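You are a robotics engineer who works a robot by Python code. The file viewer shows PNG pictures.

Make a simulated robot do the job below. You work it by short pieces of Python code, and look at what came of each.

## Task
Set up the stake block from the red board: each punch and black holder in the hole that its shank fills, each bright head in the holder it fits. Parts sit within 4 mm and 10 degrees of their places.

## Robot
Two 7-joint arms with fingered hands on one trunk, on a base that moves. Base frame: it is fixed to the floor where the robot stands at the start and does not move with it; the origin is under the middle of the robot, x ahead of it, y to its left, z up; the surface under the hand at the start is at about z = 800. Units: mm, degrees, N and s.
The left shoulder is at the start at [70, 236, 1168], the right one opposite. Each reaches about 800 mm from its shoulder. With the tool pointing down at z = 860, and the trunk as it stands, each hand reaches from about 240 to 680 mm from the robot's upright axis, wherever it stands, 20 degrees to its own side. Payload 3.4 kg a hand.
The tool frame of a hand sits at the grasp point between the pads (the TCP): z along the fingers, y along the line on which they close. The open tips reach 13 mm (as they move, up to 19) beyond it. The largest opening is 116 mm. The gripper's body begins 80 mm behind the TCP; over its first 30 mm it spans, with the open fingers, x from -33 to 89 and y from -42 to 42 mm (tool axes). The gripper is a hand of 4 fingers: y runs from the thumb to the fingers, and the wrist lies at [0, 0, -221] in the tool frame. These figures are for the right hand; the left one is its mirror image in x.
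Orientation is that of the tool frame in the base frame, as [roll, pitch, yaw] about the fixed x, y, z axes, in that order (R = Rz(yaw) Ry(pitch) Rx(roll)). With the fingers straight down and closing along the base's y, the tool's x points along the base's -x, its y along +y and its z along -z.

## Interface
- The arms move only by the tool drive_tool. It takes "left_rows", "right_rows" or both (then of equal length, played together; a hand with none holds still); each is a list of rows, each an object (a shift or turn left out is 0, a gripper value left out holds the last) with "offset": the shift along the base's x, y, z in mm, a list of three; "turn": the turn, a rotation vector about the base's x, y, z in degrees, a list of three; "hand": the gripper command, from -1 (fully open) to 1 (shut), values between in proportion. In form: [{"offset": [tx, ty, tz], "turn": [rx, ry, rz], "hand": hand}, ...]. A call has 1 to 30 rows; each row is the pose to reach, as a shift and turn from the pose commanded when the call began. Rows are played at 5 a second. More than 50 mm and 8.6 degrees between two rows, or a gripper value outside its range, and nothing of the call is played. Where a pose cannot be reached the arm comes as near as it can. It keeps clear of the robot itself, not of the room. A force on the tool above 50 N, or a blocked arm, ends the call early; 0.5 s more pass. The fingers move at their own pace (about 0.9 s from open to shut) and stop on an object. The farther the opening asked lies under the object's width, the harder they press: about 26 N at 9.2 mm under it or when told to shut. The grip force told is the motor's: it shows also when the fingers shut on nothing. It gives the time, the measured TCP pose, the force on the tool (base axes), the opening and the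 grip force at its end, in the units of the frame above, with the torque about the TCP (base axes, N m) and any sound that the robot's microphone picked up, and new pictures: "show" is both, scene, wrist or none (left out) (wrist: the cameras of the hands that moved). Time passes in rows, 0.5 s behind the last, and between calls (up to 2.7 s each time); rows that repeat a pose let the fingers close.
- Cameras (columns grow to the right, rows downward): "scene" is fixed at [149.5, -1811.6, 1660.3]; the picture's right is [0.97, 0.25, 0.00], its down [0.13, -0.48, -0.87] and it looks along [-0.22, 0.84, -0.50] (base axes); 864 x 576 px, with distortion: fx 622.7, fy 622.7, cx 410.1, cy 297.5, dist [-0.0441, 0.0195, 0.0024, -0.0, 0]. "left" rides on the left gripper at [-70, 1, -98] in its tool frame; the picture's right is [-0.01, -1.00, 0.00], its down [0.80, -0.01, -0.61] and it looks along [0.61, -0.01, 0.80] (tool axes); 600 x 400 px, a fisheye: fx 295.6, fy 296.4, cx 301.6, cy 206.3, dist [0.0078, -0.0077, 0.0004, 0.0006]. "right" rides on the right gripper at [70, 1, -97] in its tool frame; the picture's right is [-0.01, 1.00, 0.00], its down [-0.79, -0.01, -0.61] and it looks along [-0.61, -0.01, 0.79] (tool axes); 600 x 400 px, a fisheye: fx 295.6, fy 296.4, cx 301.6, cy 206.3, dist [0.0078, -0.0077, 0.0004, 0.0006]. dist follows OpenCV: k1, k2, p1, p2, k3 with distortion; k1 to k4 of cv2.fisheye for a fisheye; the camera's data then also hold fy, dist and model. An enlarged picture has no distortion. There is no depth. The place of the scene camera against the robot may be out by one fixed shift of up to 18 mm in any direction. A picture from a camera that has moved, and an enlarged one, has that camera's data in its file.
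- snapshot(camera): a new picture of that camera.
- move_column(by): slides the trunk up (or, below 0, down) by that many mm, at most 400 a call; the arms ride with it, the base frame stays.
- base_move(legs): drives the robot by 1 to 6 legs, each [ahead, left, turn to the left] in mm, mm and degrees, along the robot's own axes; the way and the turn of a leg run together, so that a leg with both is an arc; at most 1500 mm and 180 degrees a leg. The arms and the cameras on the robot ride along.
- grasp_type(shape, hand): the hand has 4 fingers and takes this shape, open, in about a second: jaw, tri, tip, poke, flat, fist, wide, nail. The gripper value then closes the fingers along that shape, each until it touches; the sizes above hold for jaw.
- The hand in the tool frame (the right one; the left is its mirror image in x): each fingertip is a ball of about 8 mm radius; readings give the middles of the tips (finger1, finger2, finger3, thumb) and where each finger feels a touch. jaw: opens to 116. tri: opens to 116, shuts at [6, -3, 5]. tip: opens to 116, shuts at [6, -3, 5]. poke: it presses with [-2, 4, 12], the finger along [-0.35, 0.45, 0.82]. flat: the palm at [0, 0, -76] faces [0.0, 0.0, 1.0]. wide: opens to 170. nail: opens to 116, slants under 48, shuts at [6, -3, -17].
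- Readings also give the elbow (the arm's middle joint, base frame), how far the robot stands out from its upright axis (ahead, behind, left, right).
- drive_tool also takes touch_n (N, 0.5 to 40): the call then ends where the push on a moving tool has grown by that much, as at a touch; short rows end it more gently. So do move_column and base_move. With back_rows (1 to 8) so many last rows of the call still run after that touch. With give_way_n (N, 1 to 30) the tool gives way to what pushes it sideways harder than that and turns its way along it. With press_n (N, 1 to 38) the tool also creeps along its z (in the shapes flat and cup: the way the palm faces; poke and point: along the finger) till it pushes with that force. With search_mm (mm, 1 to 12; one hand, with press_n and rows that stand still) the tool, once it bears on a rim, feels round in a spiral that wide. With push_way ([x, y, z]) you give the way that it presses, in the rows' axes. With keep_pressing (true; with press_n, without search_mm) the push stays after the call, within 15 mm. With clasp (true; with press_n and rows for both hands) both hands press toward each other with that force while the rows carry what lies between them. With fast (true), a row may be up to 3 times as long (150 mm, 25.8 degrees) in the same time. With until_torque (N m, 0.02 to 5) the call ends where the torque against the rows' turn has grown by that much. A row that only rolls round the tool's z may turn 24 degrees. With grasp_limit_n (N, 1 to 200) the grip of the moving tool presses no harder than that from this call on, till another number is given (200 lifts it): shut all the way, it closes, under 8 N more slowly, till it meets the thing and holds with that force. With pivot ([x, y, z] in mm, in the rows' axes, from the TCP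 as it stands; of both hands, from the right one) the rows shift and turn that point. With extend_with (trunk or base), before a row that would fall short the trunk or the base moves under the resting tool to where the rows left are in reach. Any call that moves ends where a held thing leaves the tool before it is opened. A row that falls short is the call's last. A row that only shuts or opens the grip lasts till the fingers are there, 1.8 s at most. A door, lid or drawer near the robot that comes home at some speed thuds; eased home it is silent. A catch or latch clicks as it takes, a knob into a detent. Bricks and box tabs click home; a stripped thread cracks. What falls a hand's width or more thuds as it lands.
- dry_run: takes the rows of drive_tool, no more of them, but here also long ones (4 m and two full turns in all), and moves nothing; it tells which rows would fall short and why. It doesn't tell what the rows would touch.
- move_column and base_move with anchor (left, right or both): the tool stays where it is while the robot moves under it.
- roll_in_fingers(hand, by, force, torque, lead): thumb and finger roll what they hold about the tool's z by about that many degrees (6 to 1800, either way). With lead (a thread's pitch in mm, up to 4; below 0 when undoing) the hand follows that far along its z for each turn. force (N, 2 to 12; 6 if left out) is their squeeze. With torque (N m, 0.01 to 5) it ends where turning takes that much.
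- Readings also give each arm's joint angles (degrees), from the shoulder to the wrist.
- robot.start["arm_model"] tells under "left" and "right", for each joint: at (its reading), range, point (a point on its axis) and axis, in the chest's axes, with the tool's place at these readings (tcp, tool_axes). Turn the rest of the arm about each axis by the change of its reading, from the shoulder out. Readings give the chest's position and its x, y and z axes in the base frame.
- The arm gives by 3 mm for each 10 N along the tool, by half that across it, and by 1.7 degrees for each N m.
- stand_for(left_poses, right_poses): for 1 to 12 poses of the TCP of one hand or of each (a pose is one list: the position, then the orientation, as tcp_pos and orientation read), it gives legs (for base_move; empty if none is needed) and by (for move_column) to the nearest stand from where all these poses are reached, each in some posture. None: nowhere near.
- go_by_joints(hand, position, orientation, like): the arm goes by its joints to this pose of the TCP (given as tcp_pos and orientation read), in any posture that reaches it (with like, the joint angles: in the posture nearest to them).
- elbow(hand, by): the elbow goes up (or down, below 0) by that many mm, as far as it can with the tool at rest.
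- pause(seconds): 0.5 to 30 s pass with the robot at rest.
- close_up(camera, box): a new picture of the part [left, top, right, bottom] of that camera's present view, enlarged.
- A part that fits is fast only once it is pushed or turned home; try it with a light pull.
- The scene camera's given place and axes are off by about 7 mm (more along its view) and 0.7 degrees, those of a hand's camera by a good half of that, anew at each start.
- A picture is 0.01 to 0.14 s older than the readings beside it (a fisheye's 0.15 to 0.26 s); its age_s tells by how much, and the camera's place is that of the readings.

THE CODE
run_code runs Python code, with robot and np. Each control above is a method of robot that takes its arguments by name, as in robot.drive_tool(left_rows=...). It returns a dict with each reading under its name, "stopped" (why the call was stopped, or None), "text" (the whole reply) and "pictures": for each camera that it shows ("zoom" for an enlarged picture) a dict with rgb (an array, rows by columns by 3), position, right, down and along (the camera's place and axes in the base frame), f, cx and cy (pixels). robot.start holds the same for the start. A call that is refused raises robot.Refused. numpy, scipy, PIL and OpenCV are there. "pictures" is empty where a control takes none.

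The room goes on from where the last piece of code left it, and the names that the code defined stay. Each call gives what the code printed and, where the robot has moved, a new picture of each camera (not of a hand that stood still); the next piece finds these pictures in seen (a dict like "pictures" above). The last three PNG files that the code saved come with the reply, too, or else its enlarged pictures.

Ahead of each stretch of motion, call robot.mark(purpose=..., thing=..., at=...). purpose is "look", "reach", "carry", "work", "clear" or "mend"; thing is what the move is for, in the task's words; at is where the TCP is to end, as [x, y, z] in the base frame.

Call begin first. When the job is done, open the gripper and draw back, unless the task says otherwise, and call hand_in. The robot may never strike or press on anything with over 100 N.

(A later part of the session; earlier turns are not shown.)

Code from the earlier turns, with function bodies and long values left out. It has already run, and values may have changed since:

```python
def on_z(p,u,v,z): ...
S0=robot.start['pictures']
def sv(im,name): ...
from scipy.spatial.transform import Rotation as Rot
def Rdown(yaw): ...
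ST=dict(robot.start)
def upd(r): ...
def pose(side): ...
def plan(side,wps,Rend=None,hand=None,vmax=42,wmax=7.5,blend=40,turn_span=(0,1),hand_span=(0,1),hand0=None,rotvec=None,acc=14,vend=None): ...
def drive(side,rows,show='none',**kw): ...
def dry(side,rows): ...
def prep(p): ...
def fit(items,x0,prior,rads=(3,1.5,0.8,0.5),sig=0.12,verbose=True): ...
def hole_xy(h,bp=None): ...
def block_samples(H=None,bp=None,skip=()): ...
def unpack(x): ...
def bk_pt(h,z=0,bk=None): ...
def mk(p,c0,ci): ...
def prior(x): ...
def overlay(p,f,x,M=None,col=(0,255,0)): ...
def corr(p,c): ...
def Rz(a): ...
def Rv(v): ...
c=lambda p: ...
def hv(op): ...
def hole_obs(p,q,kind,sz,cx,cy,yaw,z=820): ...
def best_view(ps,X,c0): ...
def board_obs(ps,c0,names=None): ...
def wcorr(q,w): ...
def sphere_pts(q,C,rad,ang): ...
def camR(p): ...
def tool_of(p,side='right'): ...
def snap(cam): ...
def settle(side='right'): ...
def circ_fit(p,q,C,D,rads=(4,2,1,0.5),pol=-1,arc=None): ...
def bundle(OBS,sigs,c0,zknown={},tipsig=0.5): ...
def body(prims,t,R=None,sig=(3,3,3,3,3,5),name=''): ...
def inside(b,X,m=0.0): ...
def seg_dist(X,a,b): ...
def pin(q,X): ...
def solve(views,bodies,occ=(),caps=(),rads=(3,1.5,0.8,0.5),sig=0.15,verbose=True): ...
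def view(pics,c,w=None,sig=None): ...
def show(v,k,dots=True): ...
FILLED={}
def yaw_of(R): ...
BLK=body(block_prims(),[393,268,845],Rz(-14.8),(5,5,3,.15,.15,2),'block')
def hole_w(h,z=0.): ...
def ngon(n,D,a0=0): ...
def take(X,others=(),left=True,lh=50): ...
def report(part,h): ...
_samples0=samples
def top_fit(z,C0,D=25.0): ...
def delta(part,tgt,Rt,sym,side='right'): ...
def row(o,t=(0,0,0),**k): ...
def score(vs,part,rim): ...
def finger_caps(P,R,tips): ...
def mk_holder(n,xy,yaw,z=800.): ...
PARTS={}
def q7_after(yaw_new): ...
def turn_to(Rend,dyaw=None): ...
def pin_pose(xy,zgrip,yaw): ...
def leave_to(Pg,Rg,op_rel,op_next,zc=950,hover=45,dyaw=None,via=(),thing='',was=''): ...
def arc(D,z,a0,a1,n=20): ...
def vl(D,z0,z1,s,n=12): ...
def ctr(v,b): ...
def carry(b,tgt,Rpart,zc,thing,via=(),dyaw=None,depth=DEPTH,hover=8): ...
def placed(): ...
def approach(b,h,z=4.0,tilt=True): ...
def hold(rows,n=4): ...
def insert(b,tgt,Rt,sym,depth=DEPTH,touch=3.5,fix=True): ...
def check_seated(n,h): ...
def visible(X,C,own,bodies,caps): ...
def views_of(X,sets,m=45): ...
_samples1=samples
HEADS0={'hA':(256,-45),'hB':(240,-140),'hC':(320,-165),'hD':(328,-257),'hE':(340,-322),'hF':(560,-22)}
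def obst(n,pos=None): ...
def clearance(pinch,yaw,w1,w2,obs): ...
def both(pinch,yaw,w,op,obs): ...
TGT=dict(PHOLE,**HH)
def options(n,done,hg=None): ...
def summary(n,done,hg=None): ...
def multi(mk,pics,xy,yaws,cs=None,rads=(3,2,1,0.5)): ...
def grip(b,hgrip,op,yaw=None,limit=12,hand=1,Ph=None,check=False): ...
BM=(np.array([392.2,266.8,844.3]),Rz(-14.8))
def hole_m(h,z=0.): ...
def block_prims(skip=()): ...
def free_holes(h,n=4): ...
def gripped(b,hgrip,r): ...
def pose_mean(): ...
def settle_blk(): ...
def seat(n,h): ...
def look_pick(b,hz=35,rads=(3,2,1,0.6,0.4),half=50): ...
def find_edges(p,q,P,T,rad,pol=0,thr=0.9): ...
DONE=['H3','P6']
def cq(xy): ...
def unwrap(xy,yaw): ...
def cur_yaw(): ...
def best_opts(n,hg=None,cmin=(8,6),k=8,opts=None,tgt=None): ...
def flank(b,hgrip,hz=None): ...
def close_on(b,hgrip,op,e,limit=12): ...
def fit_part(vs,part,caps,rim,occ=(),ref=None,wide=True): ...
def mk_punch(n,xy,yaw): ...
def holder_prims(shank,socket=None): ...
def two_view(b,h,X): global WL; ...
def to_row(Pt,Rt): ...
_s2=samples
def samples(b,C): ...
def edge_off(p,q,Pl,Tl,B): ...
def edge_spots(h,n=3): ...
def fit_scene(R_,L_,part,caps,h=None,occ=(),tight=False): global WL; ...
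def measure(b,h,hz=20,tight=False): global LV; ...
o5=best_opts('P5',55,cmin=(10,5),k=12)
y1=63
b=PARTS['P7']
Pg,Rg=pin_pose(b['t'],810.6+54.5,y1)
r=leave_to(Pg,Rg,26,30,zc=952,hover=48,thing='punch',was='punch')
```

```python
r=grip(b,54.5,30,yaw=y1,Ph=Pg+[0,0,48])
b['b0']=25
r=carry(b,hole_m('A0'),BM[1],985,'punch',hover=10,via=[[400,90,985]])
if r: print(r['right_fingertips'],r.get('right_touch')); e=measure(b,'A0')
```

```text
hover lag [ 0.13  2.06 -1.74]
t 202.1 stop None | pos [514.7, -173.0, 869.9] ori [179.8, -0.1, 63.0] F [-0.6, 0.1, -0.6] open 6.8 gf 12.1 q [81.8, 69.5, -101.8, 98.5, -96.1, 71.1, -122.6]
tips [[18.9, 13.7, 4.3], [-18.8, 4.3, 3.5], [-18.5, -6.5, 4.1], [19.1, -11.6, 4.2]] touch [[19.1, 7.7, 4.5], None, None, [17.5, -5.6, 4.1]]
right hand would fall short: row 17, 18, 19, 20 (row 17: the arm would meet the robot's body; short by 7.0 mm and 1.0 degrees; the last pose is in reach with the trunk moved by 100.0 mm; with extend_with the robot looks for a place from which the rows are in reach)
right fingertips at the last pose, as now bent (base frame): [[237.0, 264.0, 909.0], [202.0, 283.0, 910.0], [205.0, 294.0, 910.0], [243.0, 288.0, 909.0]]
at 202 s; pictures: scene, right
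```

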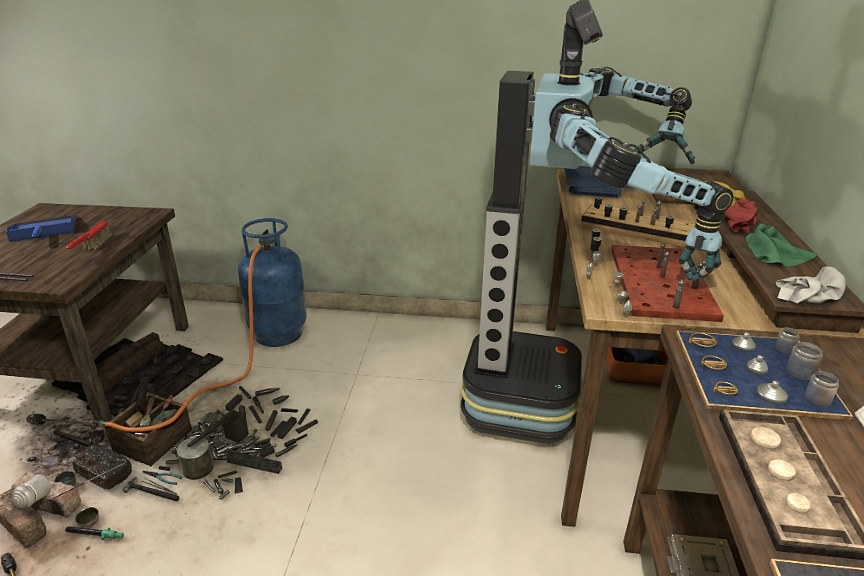

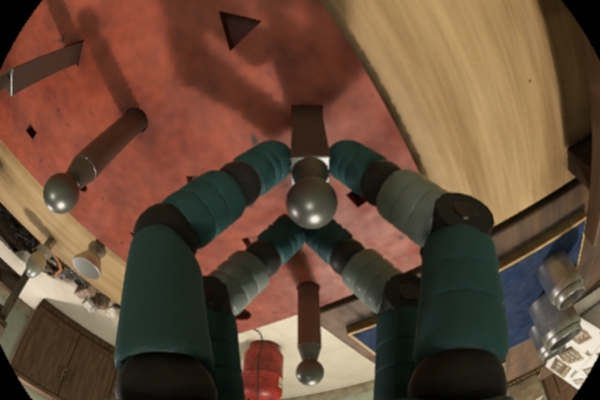

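```python
print('wall',on_z(S0['scene'],np.array([320,400,540.]),np.array([306,313,324.]),0))
def reach_from(base,dz,poses):
    """would these poses be reached from another stand? tested by shifting them"""
    sh=np.array([ST['robot x, y, heading'][0]-base[0],ST['robot x, y, heading'][1]-base[1],-dz])
    for nm,(Pp,Rr) in poses.items():
        r=robot.stand_for(right_poses=[[float(v) for v in Pp+sh]+[float(v) for v in Rot.from_matrix(Rr).as_euler('xyz',degrees=True)]]); print(nm,r.get('legs'),r.get('by'),end=' | ')
    print()
poses={'A0':pin_pose(hole_m('A0'),870,-15),'A0up':pin_pose(hole_m('A0'),980,-15),'B5':pin_pose(hole_m('B5'),871,-155),'B6':pin_pose(hole_m('B6'),870,-165),'B6b':pin_pose(hole_m('B6'),870,135),'B6up':pin_pose(hole_m('B6'),980,-165),'P5':pin_pose((460,-283),865,-90),'hF':pin_pose((560,-22),835,0)}
reach_from((0,275),0,poses)
poses2={'H1':pin_pose((253,60),857,180),'H1up':pin_pose((253,60),930,180),'H2':pin_pose((253,-3),857,-90),'H2up':pin_pose((253,-3),930,-90),'hA':pin_pose((256,-45),835,-90),'hAup':pin_pose((256,-45),920,-90),'hB':pin_pose((240,-140),835,0),'hE':pin_pose((340,-322),830,0),'A6':pin_pose(hole_m('A6'),873,135),'B0':pin_pose(hole_m('B0'),900,-60),'B0up':pin_pose(hole_m('B0'),980,-60)}
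for dz in(0,60,100): reach_from((0,275),dz,poses2)
```

```text
wall [[-1012.37   758.7      0.  ]
 [ -590.82   797.42     0.  ]
 [  109.66   874.1      0.  ]]
A0 [] 0.0 | A0up [] 0.0 | B5 [[75.0, 0.0, 0.0]] 0.0 | B6 [[75.0, 75.0, 0.0]] 0.0 | B6b [[75.0, 75.0, 0.0]] 0.0 | B6up [[75.0, 75.0, 0.0]] 0.0 | P5 [[75.0, 0.0, 0.0]] 0.0 | hF [[75.0, 0.0, 0.0]] 0.0 | 
H1 [] 0.0 | H1up [] 100.0 | H2 [] 100.0 | H2up [] 100.0 | hA [] 0.0 | hAup [] 100.0 | hB [] 0.0 | hE [] 0.0 | A6 [[75.0, 0.0, 0.0]] 0.0 | B0 [] 0.0 | B0up [] 0.0 | 
H1 [] 0.0 | H1up [] 100.0 | H2 [] 0.0 | H2up [] 100.0 | hA [] 0.0 | hAup [] 0.0 | hB [] 0.0 | hE [] -100.0 | A6 [[75.0, 0.0, 0.0]] 0.0 | B0 [] 0.0 | B0up [] 0.0 | 
H1 [] 0.0 | H1up [] 0.0 | H2 [] 0.0 | H2up [] 0.0 | hA [] 0.0 | hAup [] 0.0 | hB [] 0.0 | hE [[0.0, -75.0, 0.0]] 0.0 | A6 [[75.0, 75.0, 0.0]] 0.0 | B0 [] 0.0 | B0up [] 0.0 |
at 202 s; pictures: scene
```

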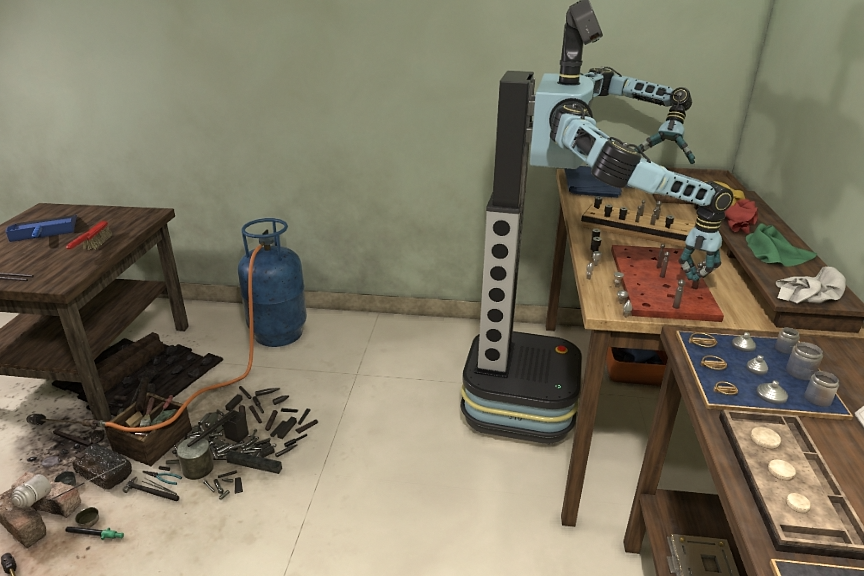

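```python
def reach_from(base,dz,poses):
    settle(); P,R=pose('right'); sh=np.array([ST['robot x, y, heading'][0]-base[0],ST['robot x, y, heading'][1]-base[1],-dz]); out=[]
    for nm,(Pp,Rr,yw) in poses.items():
        y0=cur_yaw(); mid=np.array([450,50,950.]); n=4; rows=[row(mid-P,[0,0,(yw-y0)*k/n]) for k in range(1,n+1)]+[row(Pp+sh-P,[0,0,yw-y0])]
        t=robot.dry_run(right_rows=rows)['text']; out.append(nm+(' ok' if 'every row' in t else ' X('+t.split('(row')[1].split(';')[0][3:40]+';'+t.split('short by')[1].split('mm')[0]+')'))
    print(base,dz,' | '.join(out))
pp=lambda xy,z,y:pin_pose(xy,z,y)+(y,)
poses={'A0':pp(hole_m('A0'),870,-15),'A0up':pp(hole_m('A0'),980,-15),'B5':pp(hole_m('B5'),871,-155),'B6':pp(hole_m('B6'),870,-165),'B6up':pp(hole_m('B6'),980,-165),'P5':pp((460,-283),865,-90),'hF':pp((560,-22),835,0),'hE':pp((340,-322),830,0),'hC':pp((320,-165),920,0),'hB':pp((240,-140),900,0)}
poses2={'H1':pp((253,60),857,150),'H1up':pp((253,60),900,150),'H2':pp((253,-3),857,-90),'H2up':pp((253,-3),900,-90),'hA':pp((256,-45),835,-90),'hAup':pp((256,-45),900,-90),'hB':pp((240,-140),835,0),'A6':pp(hole_m('A6'),873,135),'B0':pp(hole_m('B0'),900,-60),'B0up':pp(hole_m('B0'),980,-60)}
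for base in((0,275),(20,275),(30,240)): reach_from(base,0,poses)
for base,dz in(((0,275),0),((0,275),80),((20,275),100),((20,330),60)): reach_from(base,dz,poses2)
```

```text
(0, 275) 0 A0 ok | A0up ok | B5 ok | B6 ok | B6up ok | P5 ok | hF ok | hE ok | hC ok | hB ok
(20, 275) 0 A0 ok | A0up ok | B5 ok | B6 ok | B6up ok | P5 ok | hF ok | hE ok | hC ok | hB X( joint 4 at its end (1 is at the shou; 156.0 )
(30, 240) 0 A0 ok | A0up ok | B5 ok | B6 ok | B6up ok | P5 ok | hF ok | hE ok | hC ok | hB X( joint 4 at its end (1 is at the shou; 163.0 )
(0, 275) 0 H1 ok | H1up X( joint 4 at its end (1 is at the shou; 30.0 ) | H2 X( joint 4 at its end (1 is at the shou; 29.0 ) | H2up X( joint 4 at its end (1 is at the shou; 55.0 ) | hA ok | hAup X( joint 4 at its end (1 is at the shou; 55.0 ) | hB ok | A6 ok | B0 ok | B0up ok
(0, 275) 80 H1 ok | H1up ok | H2 ok | H2up ok | hA ok | hAup ok | hB ok | A6 X( joint 7 at its end (1 is at the shou; 18.0 ) | B0 ok | B0up ok
(20, 275) 100 H1 ok | H1up ok | H2 ok | H2up ok | hA ok | hAup ok | hB ok | A6 ok | B0 ok | B0up ok
(20, 330) 60 H1 ok | H1up X( joint 3, 4, 7 at its end (1 is at th; 24.0 ) | H2 ok | H2up ok | hA ok | hAup ok | hB ok | A6 X( joint 7 at its end (1 is at the shou; 8.0 ) | B0 ok | B0up ok
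at 202 s; pictures: scene
```

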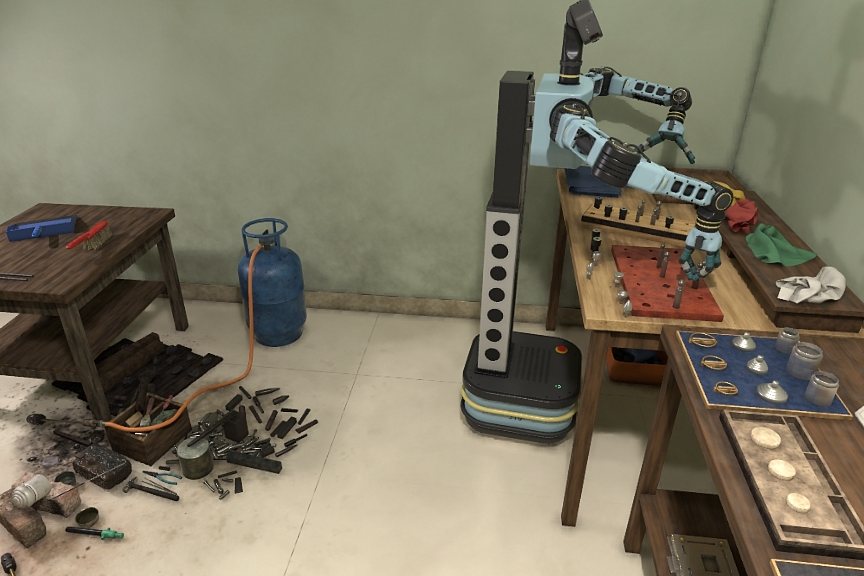

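```python
settle(); P,R=pose('right')
robot.mark(purpose='carry',thing='punch',at=[float(v) for v in pin_pose(hole_m('A0'),871,-15)[0]])
r=drive('right',plan('right',[[P[0],P[1],975],[470,-30,985]],Rdown(25),blend=30,turn_span=(0.3,1),acc=11))
r=upd(robot.base_move(legs=[[-49,86,0]],anchor='left')); print(r['stopped'],r['robot x, y, heading'],r['left_tcp_pos'],r['left_orientation'],r['left_elbow'],r['right_tcp_pos'],r['right_gripper_force'],r.get('right_touch'))
SHO=np.array([r['robot x, y, heading'][0]+71,r['robot x, y, heading'][1]-234])
```

```text
t 204.9 stop None | pos [469.5, -28.1, 986.2] ori [179.6, 0.5, 24.5] F [-0.1, 0.8, -0.7] open 6.9 gf 12.0 q [92.3, 61.0, -94.1, 119.9, -90.1, 88.3, -55.7]
None [11.2, 275.2, -0.3] [460.2, 455.7, 1000.6] [-179.9, -35.2, -107.9] [238.5, 736.5, 1203.5] [421.1, 56.5, 986.2] 12.0 [[19.2, 7.7, 3.8], None, None, [17.5, -5.8, 3.9]]
at 208 s; pictures: scene, right
```

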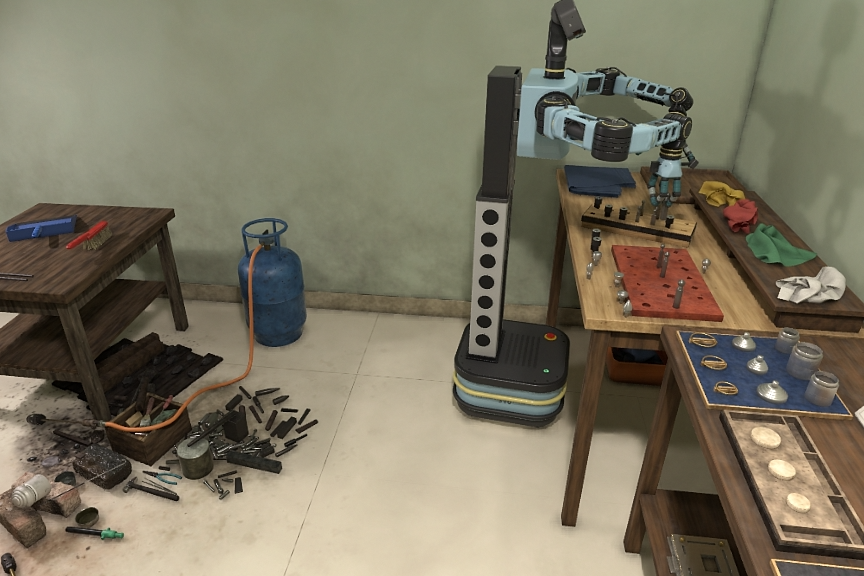

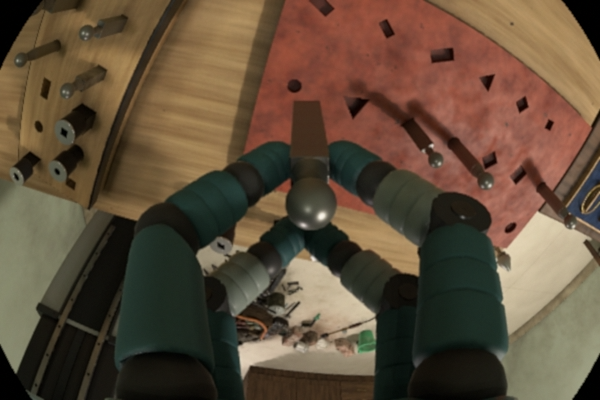

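```python
settle(); P,R=pose('right'); it,iR=b['inh']; Rh=Rdown(yaw_of(BM[1]@iR.T)); Ph=hole_m('A0',10)-Rh@it
rows=plan('right',[[300,215,985],[Ph[0],Ph[1],970],Ph],Rh,blend=[50,30],turn_span=(0,0.8),vmax=40,acc=11)
d_=dry('right',rows+[row(Ph-P-[0,0,40],rows[-1]['turn'])])
if 'every row' in d_['text']:
    r=drive('right',hold(rows)); e=measure(b,'A0')
```

```text
every row is in reach
right fingertips at the last pose, as now bent (base frame): [[236.0, 265.0, 870.0], [201.0, 283.0, 870.0], [204.0, 294.0, 870.0], [242.0, 288.0, 870.0]]
t 211.0 stop None | pos [219.9, 283.3, 915.0] ori [179.9, 0.1, -14.7] F [0.4, -0.1, -1.1] open 5.9 gf 12.0 q [85.0, 11.4, -103.9, 131.7, -103.6, 82.3, 46.4]
scores [183, 151, 183, 192, 185, 186, 165, 177, 110, 188, 189, 139, 187, 166, 141, 181]
v0/block n66 med0.03 in98% | v0/part n82 med0.07 in99% | v1/block n164 med0.05 in100% | v1/part n131 med0.05 in99%
foot-hole (block axes) [-2.18 -0.74 11.45] tilt [-0.56  1.12] yaw -1.25 sd [0.05 0.03 0.08 0.05 0.04 0.17] | block [393.17 265.87 844.76] -14.83
in hand [18.65  1.85 58.62] lean [-0.66 -1.07]
at 211 s; pictures: scene, right, a1.png
```

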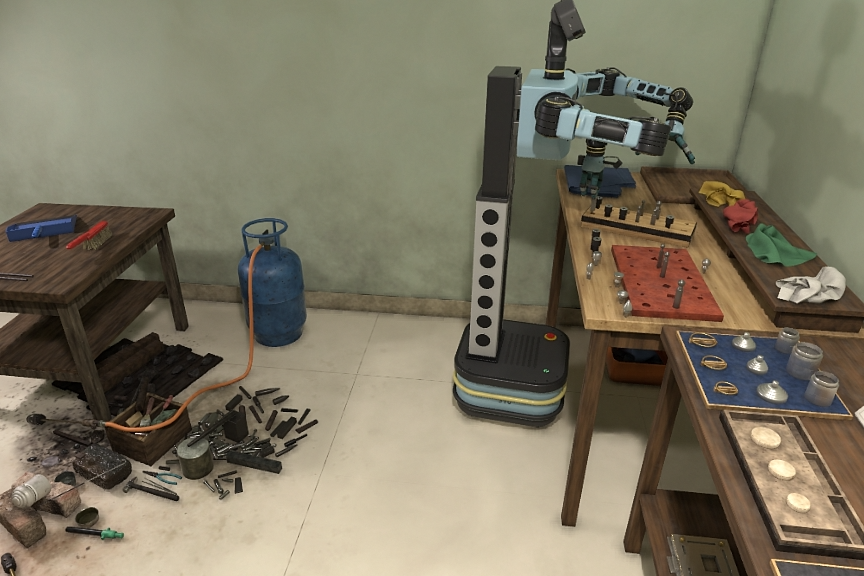

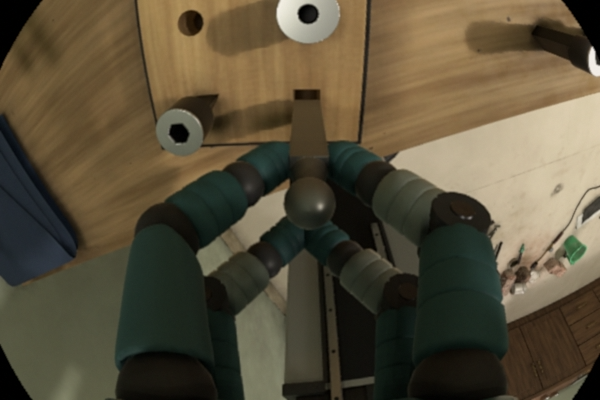

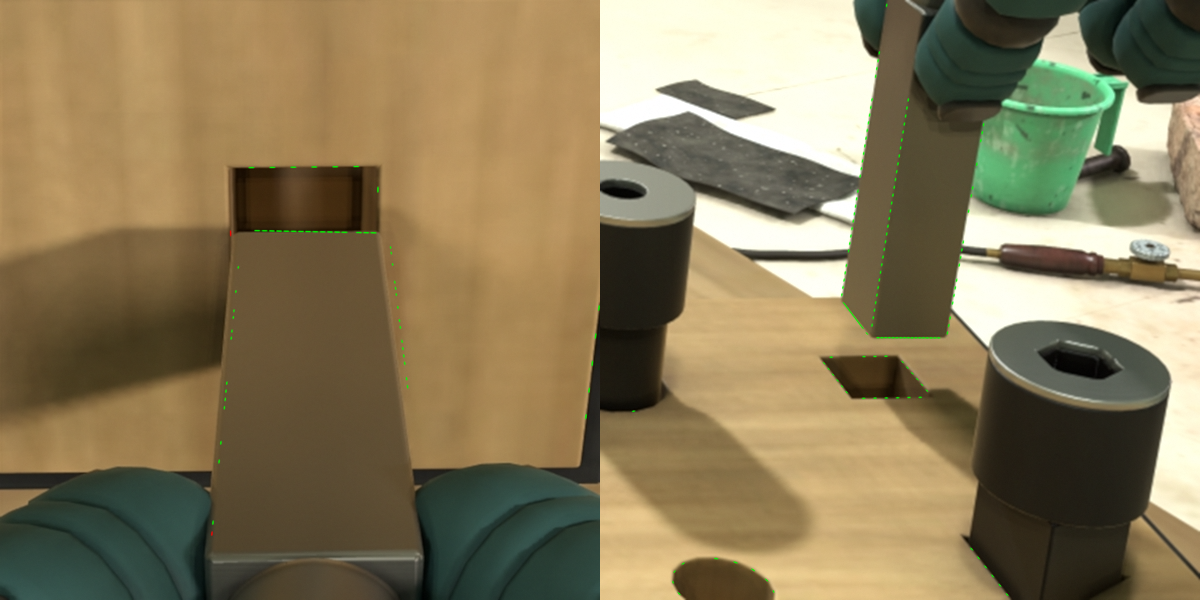

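```python
r=approach(b,'A0',4.5); e=measure(b,'A0')
```

```text
move [ 2.45 -1.48 -6.74] [1.23 0.27 1.26]
t 212.8 stop None | pos [223.3, 281.1, 906.2] ori [-179.0, 0.3, -13.7] F [0.3, -0.8, -0.7] open 5.9 gf 12.4 q [84.6, 12.7, -105.2, 132.0, -105.6, 80.8, 44.9]
scores [204, 208, 159, 189, 203, 204, 154, 124, 108, 209, 202, 175, 199, 185, 167, 212]
v0/block n66 med0.01 in100% | v0/part n110 med0.05 in99% | v1/block n167 med0.04 in98% | v1/part n119 med0.06 in100%
foot-hole (block axes) [1.2  0.49 4.65] tilt [-0.51 -0.45] yaw -0.11 sd [0.04 0.02 0.07 0.04 0.04 0.17] | block [393.79 266.85 843.99] -14.91
in hand [18.73  1.04 58.61] lean [-0.77 -0.54]
at 213 s; pictures: scene, right, a1.png
```

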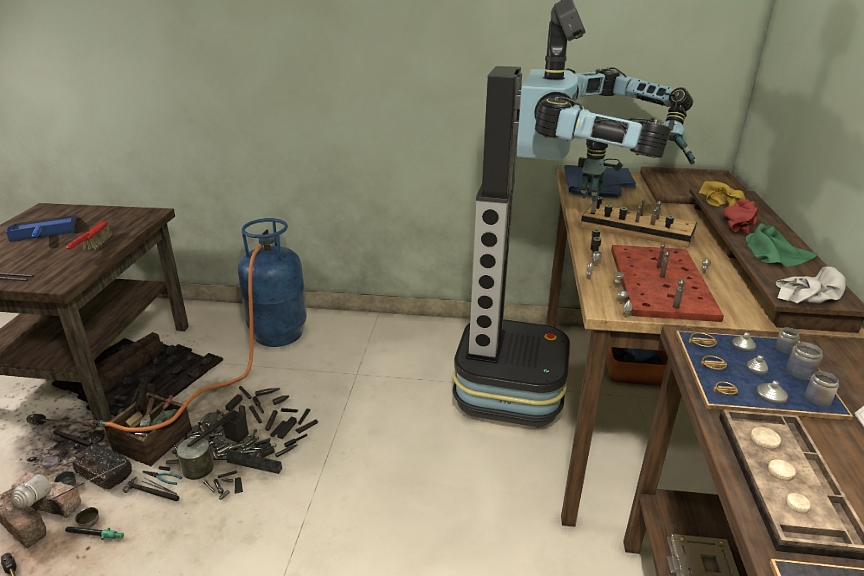

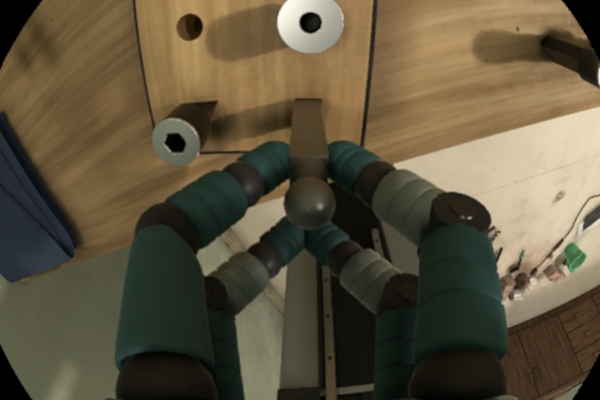

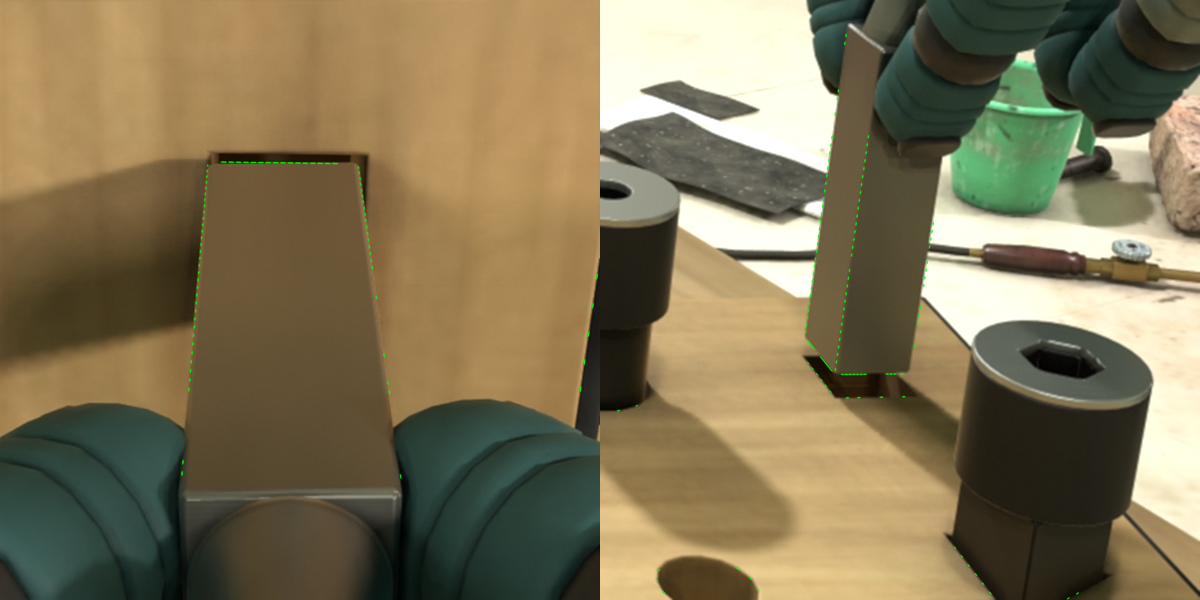

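```python
import inspect
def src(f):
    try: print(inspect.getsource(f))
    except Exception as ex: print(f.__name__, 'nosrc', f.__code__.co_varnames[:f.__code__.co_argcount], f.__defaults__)
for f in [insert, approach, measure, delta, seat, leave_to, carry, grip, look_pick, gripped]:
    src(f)
```

```text
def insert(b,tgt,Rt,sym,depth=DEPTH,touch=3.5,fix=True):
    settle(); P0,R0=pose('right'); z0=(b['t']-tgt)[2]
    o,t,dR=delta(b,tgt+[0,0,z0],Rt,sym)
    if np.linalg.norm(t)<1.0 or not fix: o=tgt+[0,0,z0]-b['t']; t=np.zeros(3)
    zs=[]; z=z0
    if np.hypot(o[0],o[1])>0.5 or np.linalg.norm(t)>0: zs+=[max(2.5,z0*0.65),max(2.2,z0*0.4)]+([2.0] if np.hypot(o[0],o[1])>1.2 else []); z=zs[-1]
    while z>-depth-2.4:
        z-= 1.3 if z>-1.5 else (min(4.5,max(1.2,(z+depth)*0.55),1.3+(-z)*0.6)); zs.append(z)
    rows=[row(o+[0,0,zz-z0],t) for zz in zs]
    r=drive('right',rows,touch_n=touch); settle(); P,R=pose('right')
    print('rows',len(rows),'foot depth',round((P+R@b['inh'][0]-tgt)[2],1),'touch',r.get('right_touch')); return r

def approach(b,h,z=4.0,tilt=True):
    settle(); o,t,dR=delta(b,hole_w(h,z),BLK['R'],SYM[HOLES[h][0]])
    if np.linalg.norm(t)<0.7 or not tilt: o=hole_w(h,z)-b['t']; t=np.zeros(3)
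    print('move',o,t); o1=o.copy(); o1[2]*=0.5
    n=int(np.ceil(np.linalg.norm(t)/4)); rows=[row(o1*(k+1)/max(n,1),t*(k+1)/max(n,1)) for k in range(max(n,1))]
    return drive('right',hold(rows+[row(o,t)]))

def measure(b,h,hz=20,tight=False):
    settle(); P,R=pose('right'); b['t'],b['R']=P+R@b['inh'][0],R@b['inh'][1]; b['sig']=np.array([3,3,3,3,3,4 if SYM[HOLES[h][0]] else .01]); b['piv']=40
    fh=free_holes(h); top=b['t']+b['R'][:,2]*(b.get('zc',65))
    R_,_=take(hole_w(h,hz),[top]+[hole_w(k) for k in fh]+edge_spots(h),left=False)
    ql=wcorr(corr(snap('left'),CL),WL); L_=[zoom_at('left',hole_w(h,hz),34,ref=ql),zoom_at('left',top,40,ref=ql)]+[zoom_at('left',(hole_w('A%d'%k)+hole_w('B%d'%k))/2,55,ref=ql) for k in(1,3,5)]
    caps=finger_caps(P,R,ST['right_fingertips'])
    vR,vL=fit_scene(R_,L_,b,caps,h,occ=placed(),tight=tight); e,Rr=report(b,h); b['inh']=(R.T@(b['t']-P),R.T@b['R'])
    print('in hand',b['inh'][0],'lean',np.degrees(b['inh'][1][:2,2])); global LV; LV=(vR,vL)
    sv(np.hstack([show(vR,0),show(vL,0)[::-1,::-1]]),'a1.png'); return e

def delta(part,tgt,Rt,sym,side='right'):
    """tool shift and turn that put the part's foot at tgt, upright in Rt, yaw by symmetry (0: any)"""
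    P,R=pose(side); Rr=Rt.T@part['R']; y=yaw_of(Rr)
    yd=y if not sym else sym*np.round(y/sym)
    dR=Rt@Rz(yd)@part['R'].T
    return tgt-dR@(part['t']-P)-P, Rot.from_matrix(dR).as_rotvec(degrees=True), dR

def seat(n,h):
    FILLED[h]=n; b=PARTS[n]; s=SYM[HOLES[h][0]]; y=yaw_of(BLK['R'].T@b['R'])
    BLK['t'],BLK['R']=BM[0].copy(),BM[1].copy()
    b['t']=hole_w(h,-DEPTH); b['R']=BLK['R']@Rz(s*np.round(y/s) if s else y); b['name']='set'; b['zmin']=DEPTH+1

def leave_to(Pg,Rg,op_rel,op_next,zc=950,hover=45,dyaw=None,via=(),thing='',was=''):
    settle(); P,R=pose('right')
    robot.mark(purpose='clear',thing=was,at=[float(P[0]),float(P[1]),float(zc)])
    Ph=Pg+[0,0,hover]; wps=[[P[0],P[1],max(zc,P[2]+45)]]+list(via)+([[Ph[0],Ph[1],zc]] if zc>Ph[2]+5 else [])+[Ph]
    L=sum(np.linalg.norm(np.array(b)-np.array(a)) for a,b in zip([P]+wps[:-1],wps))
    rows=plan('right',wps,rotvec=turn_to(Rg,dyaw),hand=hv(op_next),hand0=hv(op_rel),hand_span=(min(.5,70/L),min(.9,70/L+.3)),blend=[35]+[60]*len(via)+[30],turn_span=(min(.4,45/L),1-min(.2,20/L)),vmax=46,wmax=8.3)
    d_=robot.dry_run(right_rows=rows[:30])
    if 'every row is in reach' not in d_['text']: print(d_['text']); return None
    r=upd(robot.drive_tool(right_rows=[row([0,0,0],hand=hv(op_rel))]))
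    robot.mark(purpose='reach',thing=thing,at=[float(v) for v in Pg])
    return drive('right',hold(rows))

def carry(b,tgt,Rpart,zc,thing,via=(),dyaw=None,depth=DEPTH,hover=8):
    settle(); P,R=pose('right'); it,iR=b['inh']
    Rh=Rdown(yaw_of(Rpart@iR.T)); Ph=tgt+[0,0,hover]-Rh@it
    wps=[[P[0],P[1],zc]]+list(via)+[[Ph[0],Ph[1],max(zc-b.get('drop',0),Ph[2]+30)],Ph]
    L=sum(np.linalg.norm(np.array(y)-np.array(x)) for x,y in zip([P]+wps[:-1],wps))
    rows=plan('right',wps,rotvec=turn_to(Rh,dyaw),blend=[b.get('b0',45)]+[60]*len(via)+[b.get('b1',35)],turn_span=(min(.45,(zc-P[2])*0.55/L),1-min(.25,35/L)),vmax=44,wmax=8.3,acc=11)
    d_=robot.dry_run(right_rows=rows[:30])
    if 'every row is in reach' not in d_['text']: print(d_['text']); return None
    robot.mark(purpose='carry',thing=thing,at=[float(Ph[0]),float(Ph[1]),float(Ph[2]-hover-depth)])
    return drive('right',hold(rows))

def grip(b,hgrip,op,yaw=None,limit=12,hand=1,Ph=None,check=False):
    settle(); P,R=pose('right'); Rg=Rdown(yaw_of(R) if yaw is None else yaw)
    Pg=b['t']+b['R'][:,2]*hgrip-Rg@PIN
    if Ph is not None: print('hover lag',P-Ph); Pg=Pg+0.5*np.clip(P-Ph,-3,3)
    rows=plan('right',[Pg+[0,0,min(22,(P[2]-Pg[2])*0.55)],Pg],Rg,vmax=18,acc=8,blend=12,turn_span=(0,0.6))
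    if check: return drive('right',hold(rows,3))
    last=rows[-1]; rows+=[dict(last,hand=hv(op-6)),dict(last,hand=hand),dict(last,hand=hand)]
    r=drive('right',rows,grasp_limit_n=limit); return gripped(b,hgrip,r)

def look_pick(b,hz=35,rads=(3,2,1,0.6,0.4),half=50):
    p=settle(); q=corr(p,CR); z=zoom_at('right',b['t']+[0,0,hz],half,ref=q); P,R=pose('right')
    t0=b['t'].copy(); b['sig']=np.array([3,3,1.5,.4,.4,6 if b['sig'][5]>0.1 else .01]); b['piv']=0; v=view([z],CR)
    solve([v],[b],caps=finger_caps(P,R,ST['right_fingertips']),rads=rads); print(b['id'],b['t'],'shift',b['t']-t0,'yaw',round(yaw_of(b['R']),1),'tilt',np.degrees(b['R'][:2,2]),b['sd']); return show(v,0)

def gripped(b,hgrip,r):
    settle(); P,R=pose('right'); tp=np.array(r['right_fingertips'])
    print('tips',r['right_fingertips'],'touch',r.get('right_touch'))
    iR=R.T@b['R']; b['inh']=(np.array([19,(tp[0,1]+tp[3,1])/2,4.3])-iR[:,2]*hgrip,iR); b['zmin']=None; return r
at 213 s; pictures: none, as the robot has not moved
```

```python
r=insert(b,hole_w('A0'),BLK['R'],90,touch=3)
```

```text
t 216.7 stop stopped in row 17 (right hand): the force on the tool changed by as much as was asked; the commanded pose now lies on the row's line, as far along as the tool got | pos [221.9, 280.9, 875.6] ori [-179.0, 0.2, -13.7] F [0.1, 0.4, -0.3] open 5.9 gf 12.3 q [81.6, 11.9, -109.9, 129.5, -111.1, 78.2, 44.9]
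rows 17 foot depth -28.7 touch [[19.7, 7.5, 3.5], None, None, [18.0, -5.2, 4.3]]
at 217 s; pictures: scene, right
```

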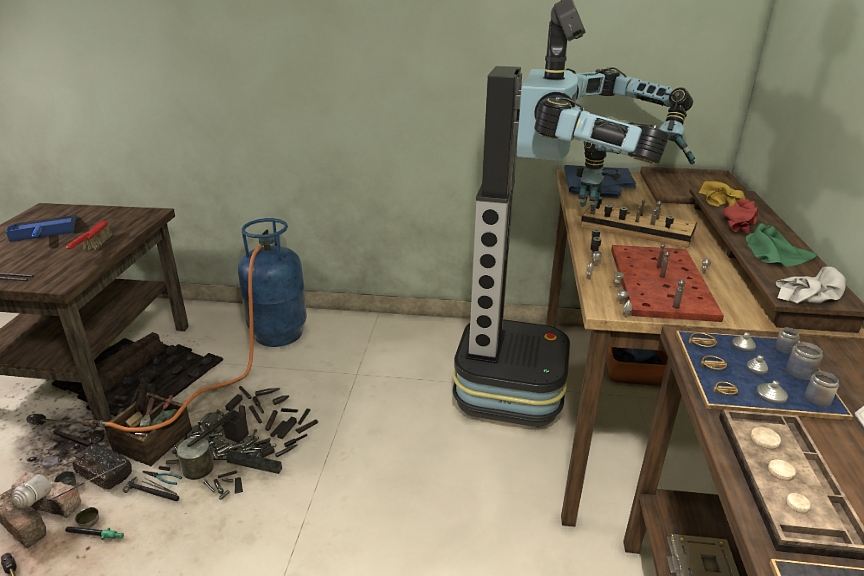

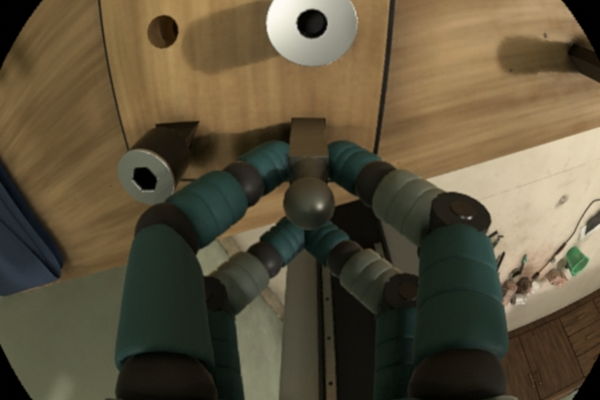

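```python
seat('P7','A0'); DONE.append('P7')
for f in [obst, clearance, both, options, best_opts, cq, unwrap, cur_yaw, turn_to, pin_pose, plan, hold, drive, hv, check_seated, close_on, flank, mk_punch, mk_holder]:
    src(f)
print(FILLED, TGT, HEADS0)
```

```text
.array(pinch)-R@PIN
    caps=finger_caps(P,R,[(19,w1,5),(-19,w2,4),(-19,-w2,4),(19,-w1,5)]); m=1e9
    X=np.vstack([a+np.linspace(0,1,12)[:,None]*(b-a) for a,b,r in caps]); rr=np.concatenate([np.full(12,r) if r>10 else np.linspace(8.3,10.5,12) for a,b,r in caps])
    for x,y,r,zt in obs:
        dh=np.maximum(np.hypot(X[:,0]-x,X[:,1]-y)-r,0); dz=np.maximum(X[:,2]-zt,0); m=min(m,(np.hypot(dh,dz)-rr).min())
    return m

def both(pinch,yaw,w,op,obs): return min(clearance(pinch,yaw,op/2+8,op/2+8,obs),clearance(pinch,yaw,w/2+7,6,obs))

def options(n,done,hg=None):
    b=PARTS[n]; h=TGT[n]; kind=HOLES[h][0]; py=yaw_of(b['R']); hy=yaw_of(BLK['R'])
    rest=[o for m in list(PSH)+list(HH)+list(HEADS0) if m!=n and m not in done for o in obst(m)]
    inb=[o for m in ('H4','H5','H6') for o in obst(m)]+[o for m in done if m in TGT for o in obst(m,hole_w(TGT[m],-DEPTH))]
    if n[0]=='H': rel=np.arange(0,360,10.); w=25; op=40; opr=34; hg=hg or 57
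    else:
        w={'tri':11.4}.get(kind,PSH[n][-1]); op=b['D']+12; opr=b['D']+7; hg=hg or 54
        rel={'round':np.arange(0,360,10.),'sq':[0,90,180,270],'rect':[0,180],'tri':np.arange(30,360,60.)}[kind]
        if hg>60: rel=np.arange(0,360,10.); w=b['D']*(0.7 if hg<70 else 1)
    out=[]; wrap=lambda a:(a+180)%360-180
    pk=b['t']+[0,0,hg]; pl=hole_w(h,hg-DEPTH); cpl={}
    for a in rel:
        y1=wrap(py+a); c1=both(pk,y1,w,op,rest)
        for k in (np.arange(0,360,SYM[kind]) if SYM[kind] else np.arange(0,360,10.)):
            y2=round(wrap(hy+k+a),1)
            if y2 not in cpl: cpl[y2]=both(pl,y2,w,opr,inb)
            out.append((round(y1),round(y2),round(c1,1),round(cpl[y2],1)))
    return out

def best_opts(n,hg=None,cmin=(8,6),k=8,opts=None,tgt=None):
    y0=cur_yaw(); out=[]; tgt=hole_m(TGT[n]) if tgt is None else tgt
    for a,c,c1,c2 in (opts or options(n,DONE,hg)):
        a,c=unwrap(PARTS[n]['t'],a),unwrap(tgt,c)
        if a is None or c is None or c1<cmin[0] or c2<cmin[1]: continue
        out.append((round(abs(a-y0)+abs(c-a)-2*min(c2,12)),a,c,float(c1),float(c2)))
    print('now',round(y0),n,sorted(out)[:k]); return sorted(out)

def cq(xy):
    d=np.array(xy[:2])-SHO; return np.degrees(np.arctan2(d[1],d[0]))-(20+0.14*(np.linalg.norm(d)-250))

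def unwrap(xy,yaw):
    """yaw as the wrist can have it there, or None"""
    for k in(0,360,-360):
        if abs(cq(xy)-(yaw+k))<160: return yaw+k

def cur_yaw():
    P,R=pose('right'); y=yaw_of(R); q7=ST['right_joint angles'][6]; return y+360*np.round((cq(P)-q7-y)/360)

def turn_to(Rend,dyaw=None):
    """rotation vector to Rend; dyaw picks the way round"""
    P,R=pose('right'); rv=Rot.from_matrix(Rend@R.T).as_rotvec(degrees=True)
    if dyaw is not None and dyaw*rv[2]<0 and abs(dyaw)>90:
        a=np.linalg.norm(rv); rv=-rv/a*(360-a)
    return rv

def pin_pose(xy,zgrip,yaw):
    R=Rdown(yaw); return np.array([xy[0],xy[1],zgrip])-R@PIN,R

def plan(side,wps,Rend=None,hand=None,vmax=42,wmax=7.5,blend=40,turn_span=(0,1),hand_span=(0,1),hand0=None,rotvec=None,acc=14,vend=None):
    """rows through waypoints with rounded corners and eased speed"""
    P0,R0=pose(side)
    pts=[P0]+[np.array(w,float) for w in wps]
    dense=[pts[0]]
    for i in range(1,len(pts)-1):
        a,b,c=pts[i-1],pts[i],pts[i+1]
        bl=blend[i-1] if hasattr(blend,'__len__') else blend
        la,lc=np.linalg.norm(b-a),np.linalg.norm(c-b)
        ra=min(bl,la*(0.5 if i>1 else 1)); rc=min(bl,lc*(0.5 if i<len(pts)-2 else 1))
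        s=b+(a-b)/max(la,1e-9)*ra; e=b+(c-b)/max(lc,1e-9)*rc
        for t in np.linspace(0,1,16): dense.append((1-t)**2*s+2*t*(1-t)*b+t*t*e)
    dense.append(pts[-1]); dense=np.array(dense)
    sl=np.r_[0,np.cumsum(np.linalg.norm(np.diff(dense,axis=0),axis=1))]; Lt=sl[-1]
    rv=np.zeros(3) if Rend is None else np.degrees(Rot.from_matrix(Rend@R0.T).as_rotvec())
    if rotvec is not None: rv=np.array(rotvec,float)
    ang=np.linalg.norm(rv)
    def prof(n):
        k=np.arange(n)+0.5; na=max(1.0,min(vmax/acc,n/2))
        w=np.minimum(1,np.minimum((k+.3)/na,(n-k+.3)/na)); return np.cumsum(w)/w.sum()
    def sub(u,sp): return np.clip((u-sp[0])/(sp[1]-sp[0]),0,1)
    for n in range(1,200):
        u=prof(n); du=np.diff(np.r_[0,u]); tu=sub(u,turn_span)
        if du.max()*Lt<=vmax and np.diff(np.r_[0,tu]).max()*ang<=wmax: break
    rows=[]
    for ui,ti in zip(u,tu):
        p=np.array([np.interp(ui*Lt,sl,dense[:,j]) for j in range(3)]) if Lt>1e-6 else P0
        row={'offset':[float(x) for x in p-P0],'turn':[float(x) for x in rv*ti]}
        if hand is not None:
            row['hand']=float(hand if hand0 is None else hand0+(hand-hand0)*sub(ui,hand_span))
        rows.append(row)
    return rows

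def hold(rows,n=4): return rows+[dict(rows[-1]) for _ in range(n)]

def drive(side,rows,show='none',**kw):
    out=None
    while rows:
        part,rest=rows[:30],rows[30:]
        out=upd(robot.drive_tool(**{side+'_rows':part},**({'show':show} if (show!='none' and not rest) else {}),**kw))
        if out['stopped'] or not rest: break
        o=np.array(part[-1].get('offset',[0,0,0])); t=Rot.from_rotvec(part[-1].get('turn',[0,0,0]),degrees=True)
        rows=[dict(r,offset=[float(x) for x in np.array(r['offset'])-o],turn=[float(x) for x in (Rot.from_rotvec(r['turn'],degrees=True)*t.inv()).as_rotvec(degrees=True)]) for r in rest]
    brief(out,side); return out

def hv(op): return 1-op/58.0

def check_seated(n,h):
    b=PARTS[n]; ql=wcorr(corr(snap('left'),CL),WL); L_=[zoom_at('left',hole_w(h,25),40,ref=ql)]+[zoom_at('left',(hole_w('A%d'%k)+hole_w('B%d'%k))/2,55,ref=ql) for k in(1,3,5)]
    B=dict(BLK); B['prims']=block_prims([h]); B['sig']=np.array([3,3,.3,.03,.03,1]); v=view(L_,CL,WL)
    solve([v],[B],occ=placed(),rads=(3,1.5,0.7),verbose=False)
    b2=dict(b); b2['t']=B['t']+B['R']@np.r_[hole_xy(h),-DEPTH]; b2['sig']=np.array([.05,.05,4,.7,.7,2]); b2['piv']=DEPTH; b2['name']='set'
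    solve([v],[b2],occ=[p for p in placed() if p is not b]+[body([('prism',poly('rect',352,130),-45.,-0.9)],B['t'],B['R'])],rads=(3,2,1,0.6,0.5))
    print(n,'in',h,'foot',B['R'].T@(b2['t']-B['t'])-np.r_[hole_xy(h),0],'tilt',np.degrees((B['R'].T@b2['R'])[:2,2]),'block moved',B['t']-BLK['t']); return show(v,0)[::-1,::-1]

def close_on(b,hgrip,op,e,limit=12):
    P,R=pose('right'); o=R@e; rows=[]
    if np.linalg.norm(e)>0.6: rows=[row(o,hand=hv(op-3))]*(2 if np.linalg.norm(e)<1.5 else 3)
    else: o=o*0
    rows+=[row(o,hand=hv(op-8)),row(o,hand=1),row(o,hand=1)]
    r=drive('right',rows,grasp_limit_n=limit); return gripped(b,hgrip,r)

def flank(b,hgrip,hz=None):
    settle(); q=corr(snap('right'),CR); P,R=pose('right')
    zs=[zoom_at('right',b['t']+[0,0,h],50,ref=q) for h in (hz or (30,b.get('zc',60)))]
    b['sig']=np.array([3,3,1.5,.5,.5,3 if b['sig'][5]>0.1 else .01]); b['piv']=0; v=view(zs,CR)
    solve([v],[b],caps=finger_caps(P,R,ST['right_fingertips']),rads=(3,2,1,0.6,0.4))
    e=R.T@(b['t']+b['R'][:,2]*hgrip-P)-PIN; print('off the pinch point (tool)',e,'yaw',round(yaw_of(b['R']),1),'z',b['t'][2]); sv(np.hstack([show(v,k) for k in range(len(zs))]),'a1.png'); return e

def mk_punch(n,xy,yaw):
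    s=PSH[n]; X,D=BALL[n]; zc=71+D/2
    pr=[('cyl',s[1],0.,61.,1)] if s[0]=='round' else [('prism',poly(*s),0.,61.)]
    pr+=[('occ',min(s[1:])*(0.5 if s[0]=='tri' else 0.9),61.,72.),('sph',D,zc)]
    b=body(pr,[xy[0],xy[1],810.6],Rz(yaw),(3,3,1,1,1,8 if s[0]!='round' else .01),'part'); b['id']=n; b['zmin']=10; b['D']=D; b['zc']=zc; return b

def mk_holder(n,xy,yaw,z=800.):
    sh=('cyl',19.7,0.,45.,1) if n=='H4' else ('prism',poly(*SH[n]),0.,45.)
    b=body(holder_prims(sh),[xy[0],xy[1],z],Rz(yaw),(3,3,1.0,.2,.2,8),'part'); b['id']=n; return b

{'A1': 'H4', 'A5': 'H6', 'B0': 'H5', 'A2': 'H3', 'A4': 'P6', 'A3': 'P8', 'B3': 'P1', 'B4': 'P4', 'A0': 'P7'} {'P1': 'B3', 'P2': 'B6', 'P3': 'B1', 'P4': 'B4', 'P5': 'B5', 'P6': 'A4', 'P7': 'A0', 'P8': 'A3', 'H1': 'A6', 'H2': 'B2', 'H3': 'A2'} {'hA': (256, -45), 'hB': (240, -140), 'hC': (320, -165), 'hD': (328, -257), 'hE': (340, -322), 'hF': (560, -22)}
at 217 s; pictures: none, as the robot has not moved
```

```python
o5=best_opts('P5',55,(8,6)); o2=best_opts('P2',54,(6,4),k=14)
print(hole_m('B5'),hole_m('B6'),cq(hole_m('B5')),cq(hole_m('B6')),cq(PARTS['P5']['t']),cq(PARTS['P2']['t']))
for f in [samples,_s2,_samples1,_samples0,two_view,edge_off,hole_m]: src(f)
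```

```text
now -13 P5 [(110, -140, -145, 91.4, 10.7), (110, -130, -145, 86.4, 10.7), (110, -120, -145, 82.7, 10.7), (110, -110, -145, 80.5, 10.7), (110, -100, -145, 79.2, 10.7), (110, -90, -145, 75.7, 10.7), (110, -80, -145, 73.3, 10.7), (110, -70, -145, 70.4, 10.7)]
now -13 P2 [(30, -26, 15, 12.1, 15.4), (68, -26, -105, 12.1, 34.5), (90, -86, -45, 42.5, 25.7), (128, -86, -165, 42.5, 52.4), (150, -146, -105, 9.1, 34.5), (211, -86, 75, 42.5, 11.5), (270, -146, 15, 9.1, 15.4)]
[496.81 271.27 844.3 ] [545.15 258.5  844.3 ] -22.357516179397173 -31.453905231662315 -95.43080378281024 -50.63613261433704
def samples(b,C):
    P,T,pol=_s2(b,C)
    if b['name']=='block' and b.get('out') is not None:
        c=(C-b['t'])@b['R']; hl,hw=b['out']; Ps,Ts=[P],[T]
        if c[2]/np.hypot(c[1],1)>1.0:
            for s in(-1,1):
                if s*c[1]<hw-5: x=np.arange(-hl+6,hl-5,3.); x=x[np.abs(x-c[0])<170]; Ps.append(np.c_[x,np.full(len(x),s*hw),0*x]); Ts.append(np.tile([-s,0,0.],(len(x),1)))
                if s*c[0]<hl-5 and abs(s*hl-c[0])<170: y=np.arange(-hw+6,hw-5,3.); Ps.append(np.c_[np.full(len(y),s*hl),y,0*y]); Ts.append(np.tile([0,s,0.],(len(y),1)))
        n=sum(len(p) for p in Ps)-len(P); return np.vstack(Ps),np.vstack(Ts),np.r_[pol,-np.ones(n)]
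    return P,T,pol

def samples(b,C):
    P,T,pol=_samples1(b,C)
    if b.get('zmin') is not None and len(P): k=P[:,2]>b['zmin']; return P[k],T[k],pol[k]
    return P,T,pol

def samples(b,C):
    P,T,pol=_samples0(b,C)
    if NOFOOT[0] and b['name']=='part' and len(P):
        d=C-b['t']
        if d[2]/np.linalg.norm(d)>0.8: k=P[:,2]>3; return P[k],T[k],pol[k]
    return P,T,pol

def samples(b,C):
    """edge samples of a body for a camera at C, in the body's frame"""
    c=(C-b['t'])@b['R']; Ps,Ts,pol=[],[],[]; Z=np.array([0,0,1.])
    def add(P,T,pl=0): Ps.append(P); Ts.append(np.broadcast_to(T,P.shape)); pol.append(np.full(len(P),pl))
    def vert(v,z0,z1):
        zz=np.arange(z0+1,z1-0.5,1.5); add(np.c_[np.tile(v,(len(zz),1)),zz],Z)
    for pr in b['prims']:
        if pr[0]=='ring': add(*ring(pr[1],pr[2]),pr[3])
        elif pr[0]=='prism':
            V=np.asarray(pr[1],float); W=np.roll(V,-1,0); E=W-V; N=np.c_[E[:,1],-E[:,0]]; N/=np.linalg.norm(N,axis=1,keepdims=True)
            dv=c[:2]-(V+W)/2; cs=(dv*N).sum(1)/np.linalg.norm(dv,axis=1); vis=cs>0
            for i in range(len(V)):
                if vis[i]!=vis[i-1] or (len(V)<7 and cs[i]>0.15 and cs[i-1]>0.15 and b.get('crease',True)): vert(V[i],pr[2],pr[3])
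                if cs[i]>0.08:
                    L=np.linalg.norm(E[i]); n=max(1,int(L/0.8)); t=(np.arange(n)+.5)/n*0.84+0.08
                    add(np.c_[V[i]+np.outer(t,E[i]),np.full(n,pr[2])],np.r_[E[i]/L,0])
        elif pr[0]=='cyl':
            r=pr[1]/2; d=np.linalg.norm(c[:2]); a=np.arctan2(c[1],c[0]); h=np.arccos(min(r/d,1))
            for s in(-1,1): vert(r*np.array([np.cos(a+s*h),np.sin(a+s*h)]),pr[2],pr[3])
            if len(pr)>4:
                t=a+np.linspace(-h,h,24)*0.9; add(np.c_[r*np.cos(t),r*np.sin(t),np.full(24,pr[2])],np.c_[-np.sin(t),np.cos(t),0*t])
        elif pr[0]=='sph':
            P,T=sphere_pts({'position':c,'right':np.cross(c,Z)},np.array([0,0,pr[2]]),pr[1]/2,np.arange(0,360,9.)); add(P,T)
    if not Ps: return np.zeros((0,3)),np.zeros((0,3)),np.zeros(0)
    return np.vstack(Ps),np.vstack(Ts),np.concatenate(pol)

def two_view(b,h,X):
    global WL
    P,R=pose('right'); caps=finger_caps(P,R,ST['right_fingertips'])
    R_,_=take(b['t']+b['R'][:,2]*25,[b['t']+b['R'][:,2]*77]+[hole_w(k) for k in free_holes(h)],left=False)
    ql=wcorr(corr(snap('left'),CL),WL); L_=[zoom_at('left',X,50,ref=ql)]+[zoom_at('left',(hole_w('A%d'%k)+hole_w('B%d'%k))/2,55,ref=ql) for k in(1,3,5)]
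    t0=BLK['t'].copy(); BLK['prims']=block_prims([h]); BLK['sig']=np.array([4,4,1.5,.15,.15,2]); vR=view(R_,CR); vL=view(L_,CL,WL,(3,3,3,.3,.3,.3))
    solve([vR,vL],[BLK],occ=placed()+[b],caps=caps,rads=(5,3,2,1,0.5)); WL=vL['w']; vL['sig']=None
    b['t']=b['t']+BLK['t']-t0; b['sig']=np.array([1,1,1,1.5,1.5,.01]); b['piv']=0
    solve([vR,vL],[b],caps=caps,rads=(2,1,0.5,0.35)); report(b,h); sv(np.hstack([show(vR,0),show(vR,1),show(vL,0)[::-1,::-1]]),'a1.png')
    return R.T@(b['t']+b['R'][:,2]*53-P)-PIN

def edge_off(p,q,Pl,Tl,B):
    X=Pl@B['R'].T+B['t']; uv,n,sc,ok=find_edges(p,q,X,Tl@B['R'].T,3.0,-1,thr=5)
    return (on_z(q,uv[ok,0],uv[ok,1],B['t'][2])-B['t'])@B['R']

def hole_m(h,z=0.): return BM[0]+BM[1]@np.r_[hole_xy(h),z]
at 217 s; pictures: none, as the robot has not moved
```

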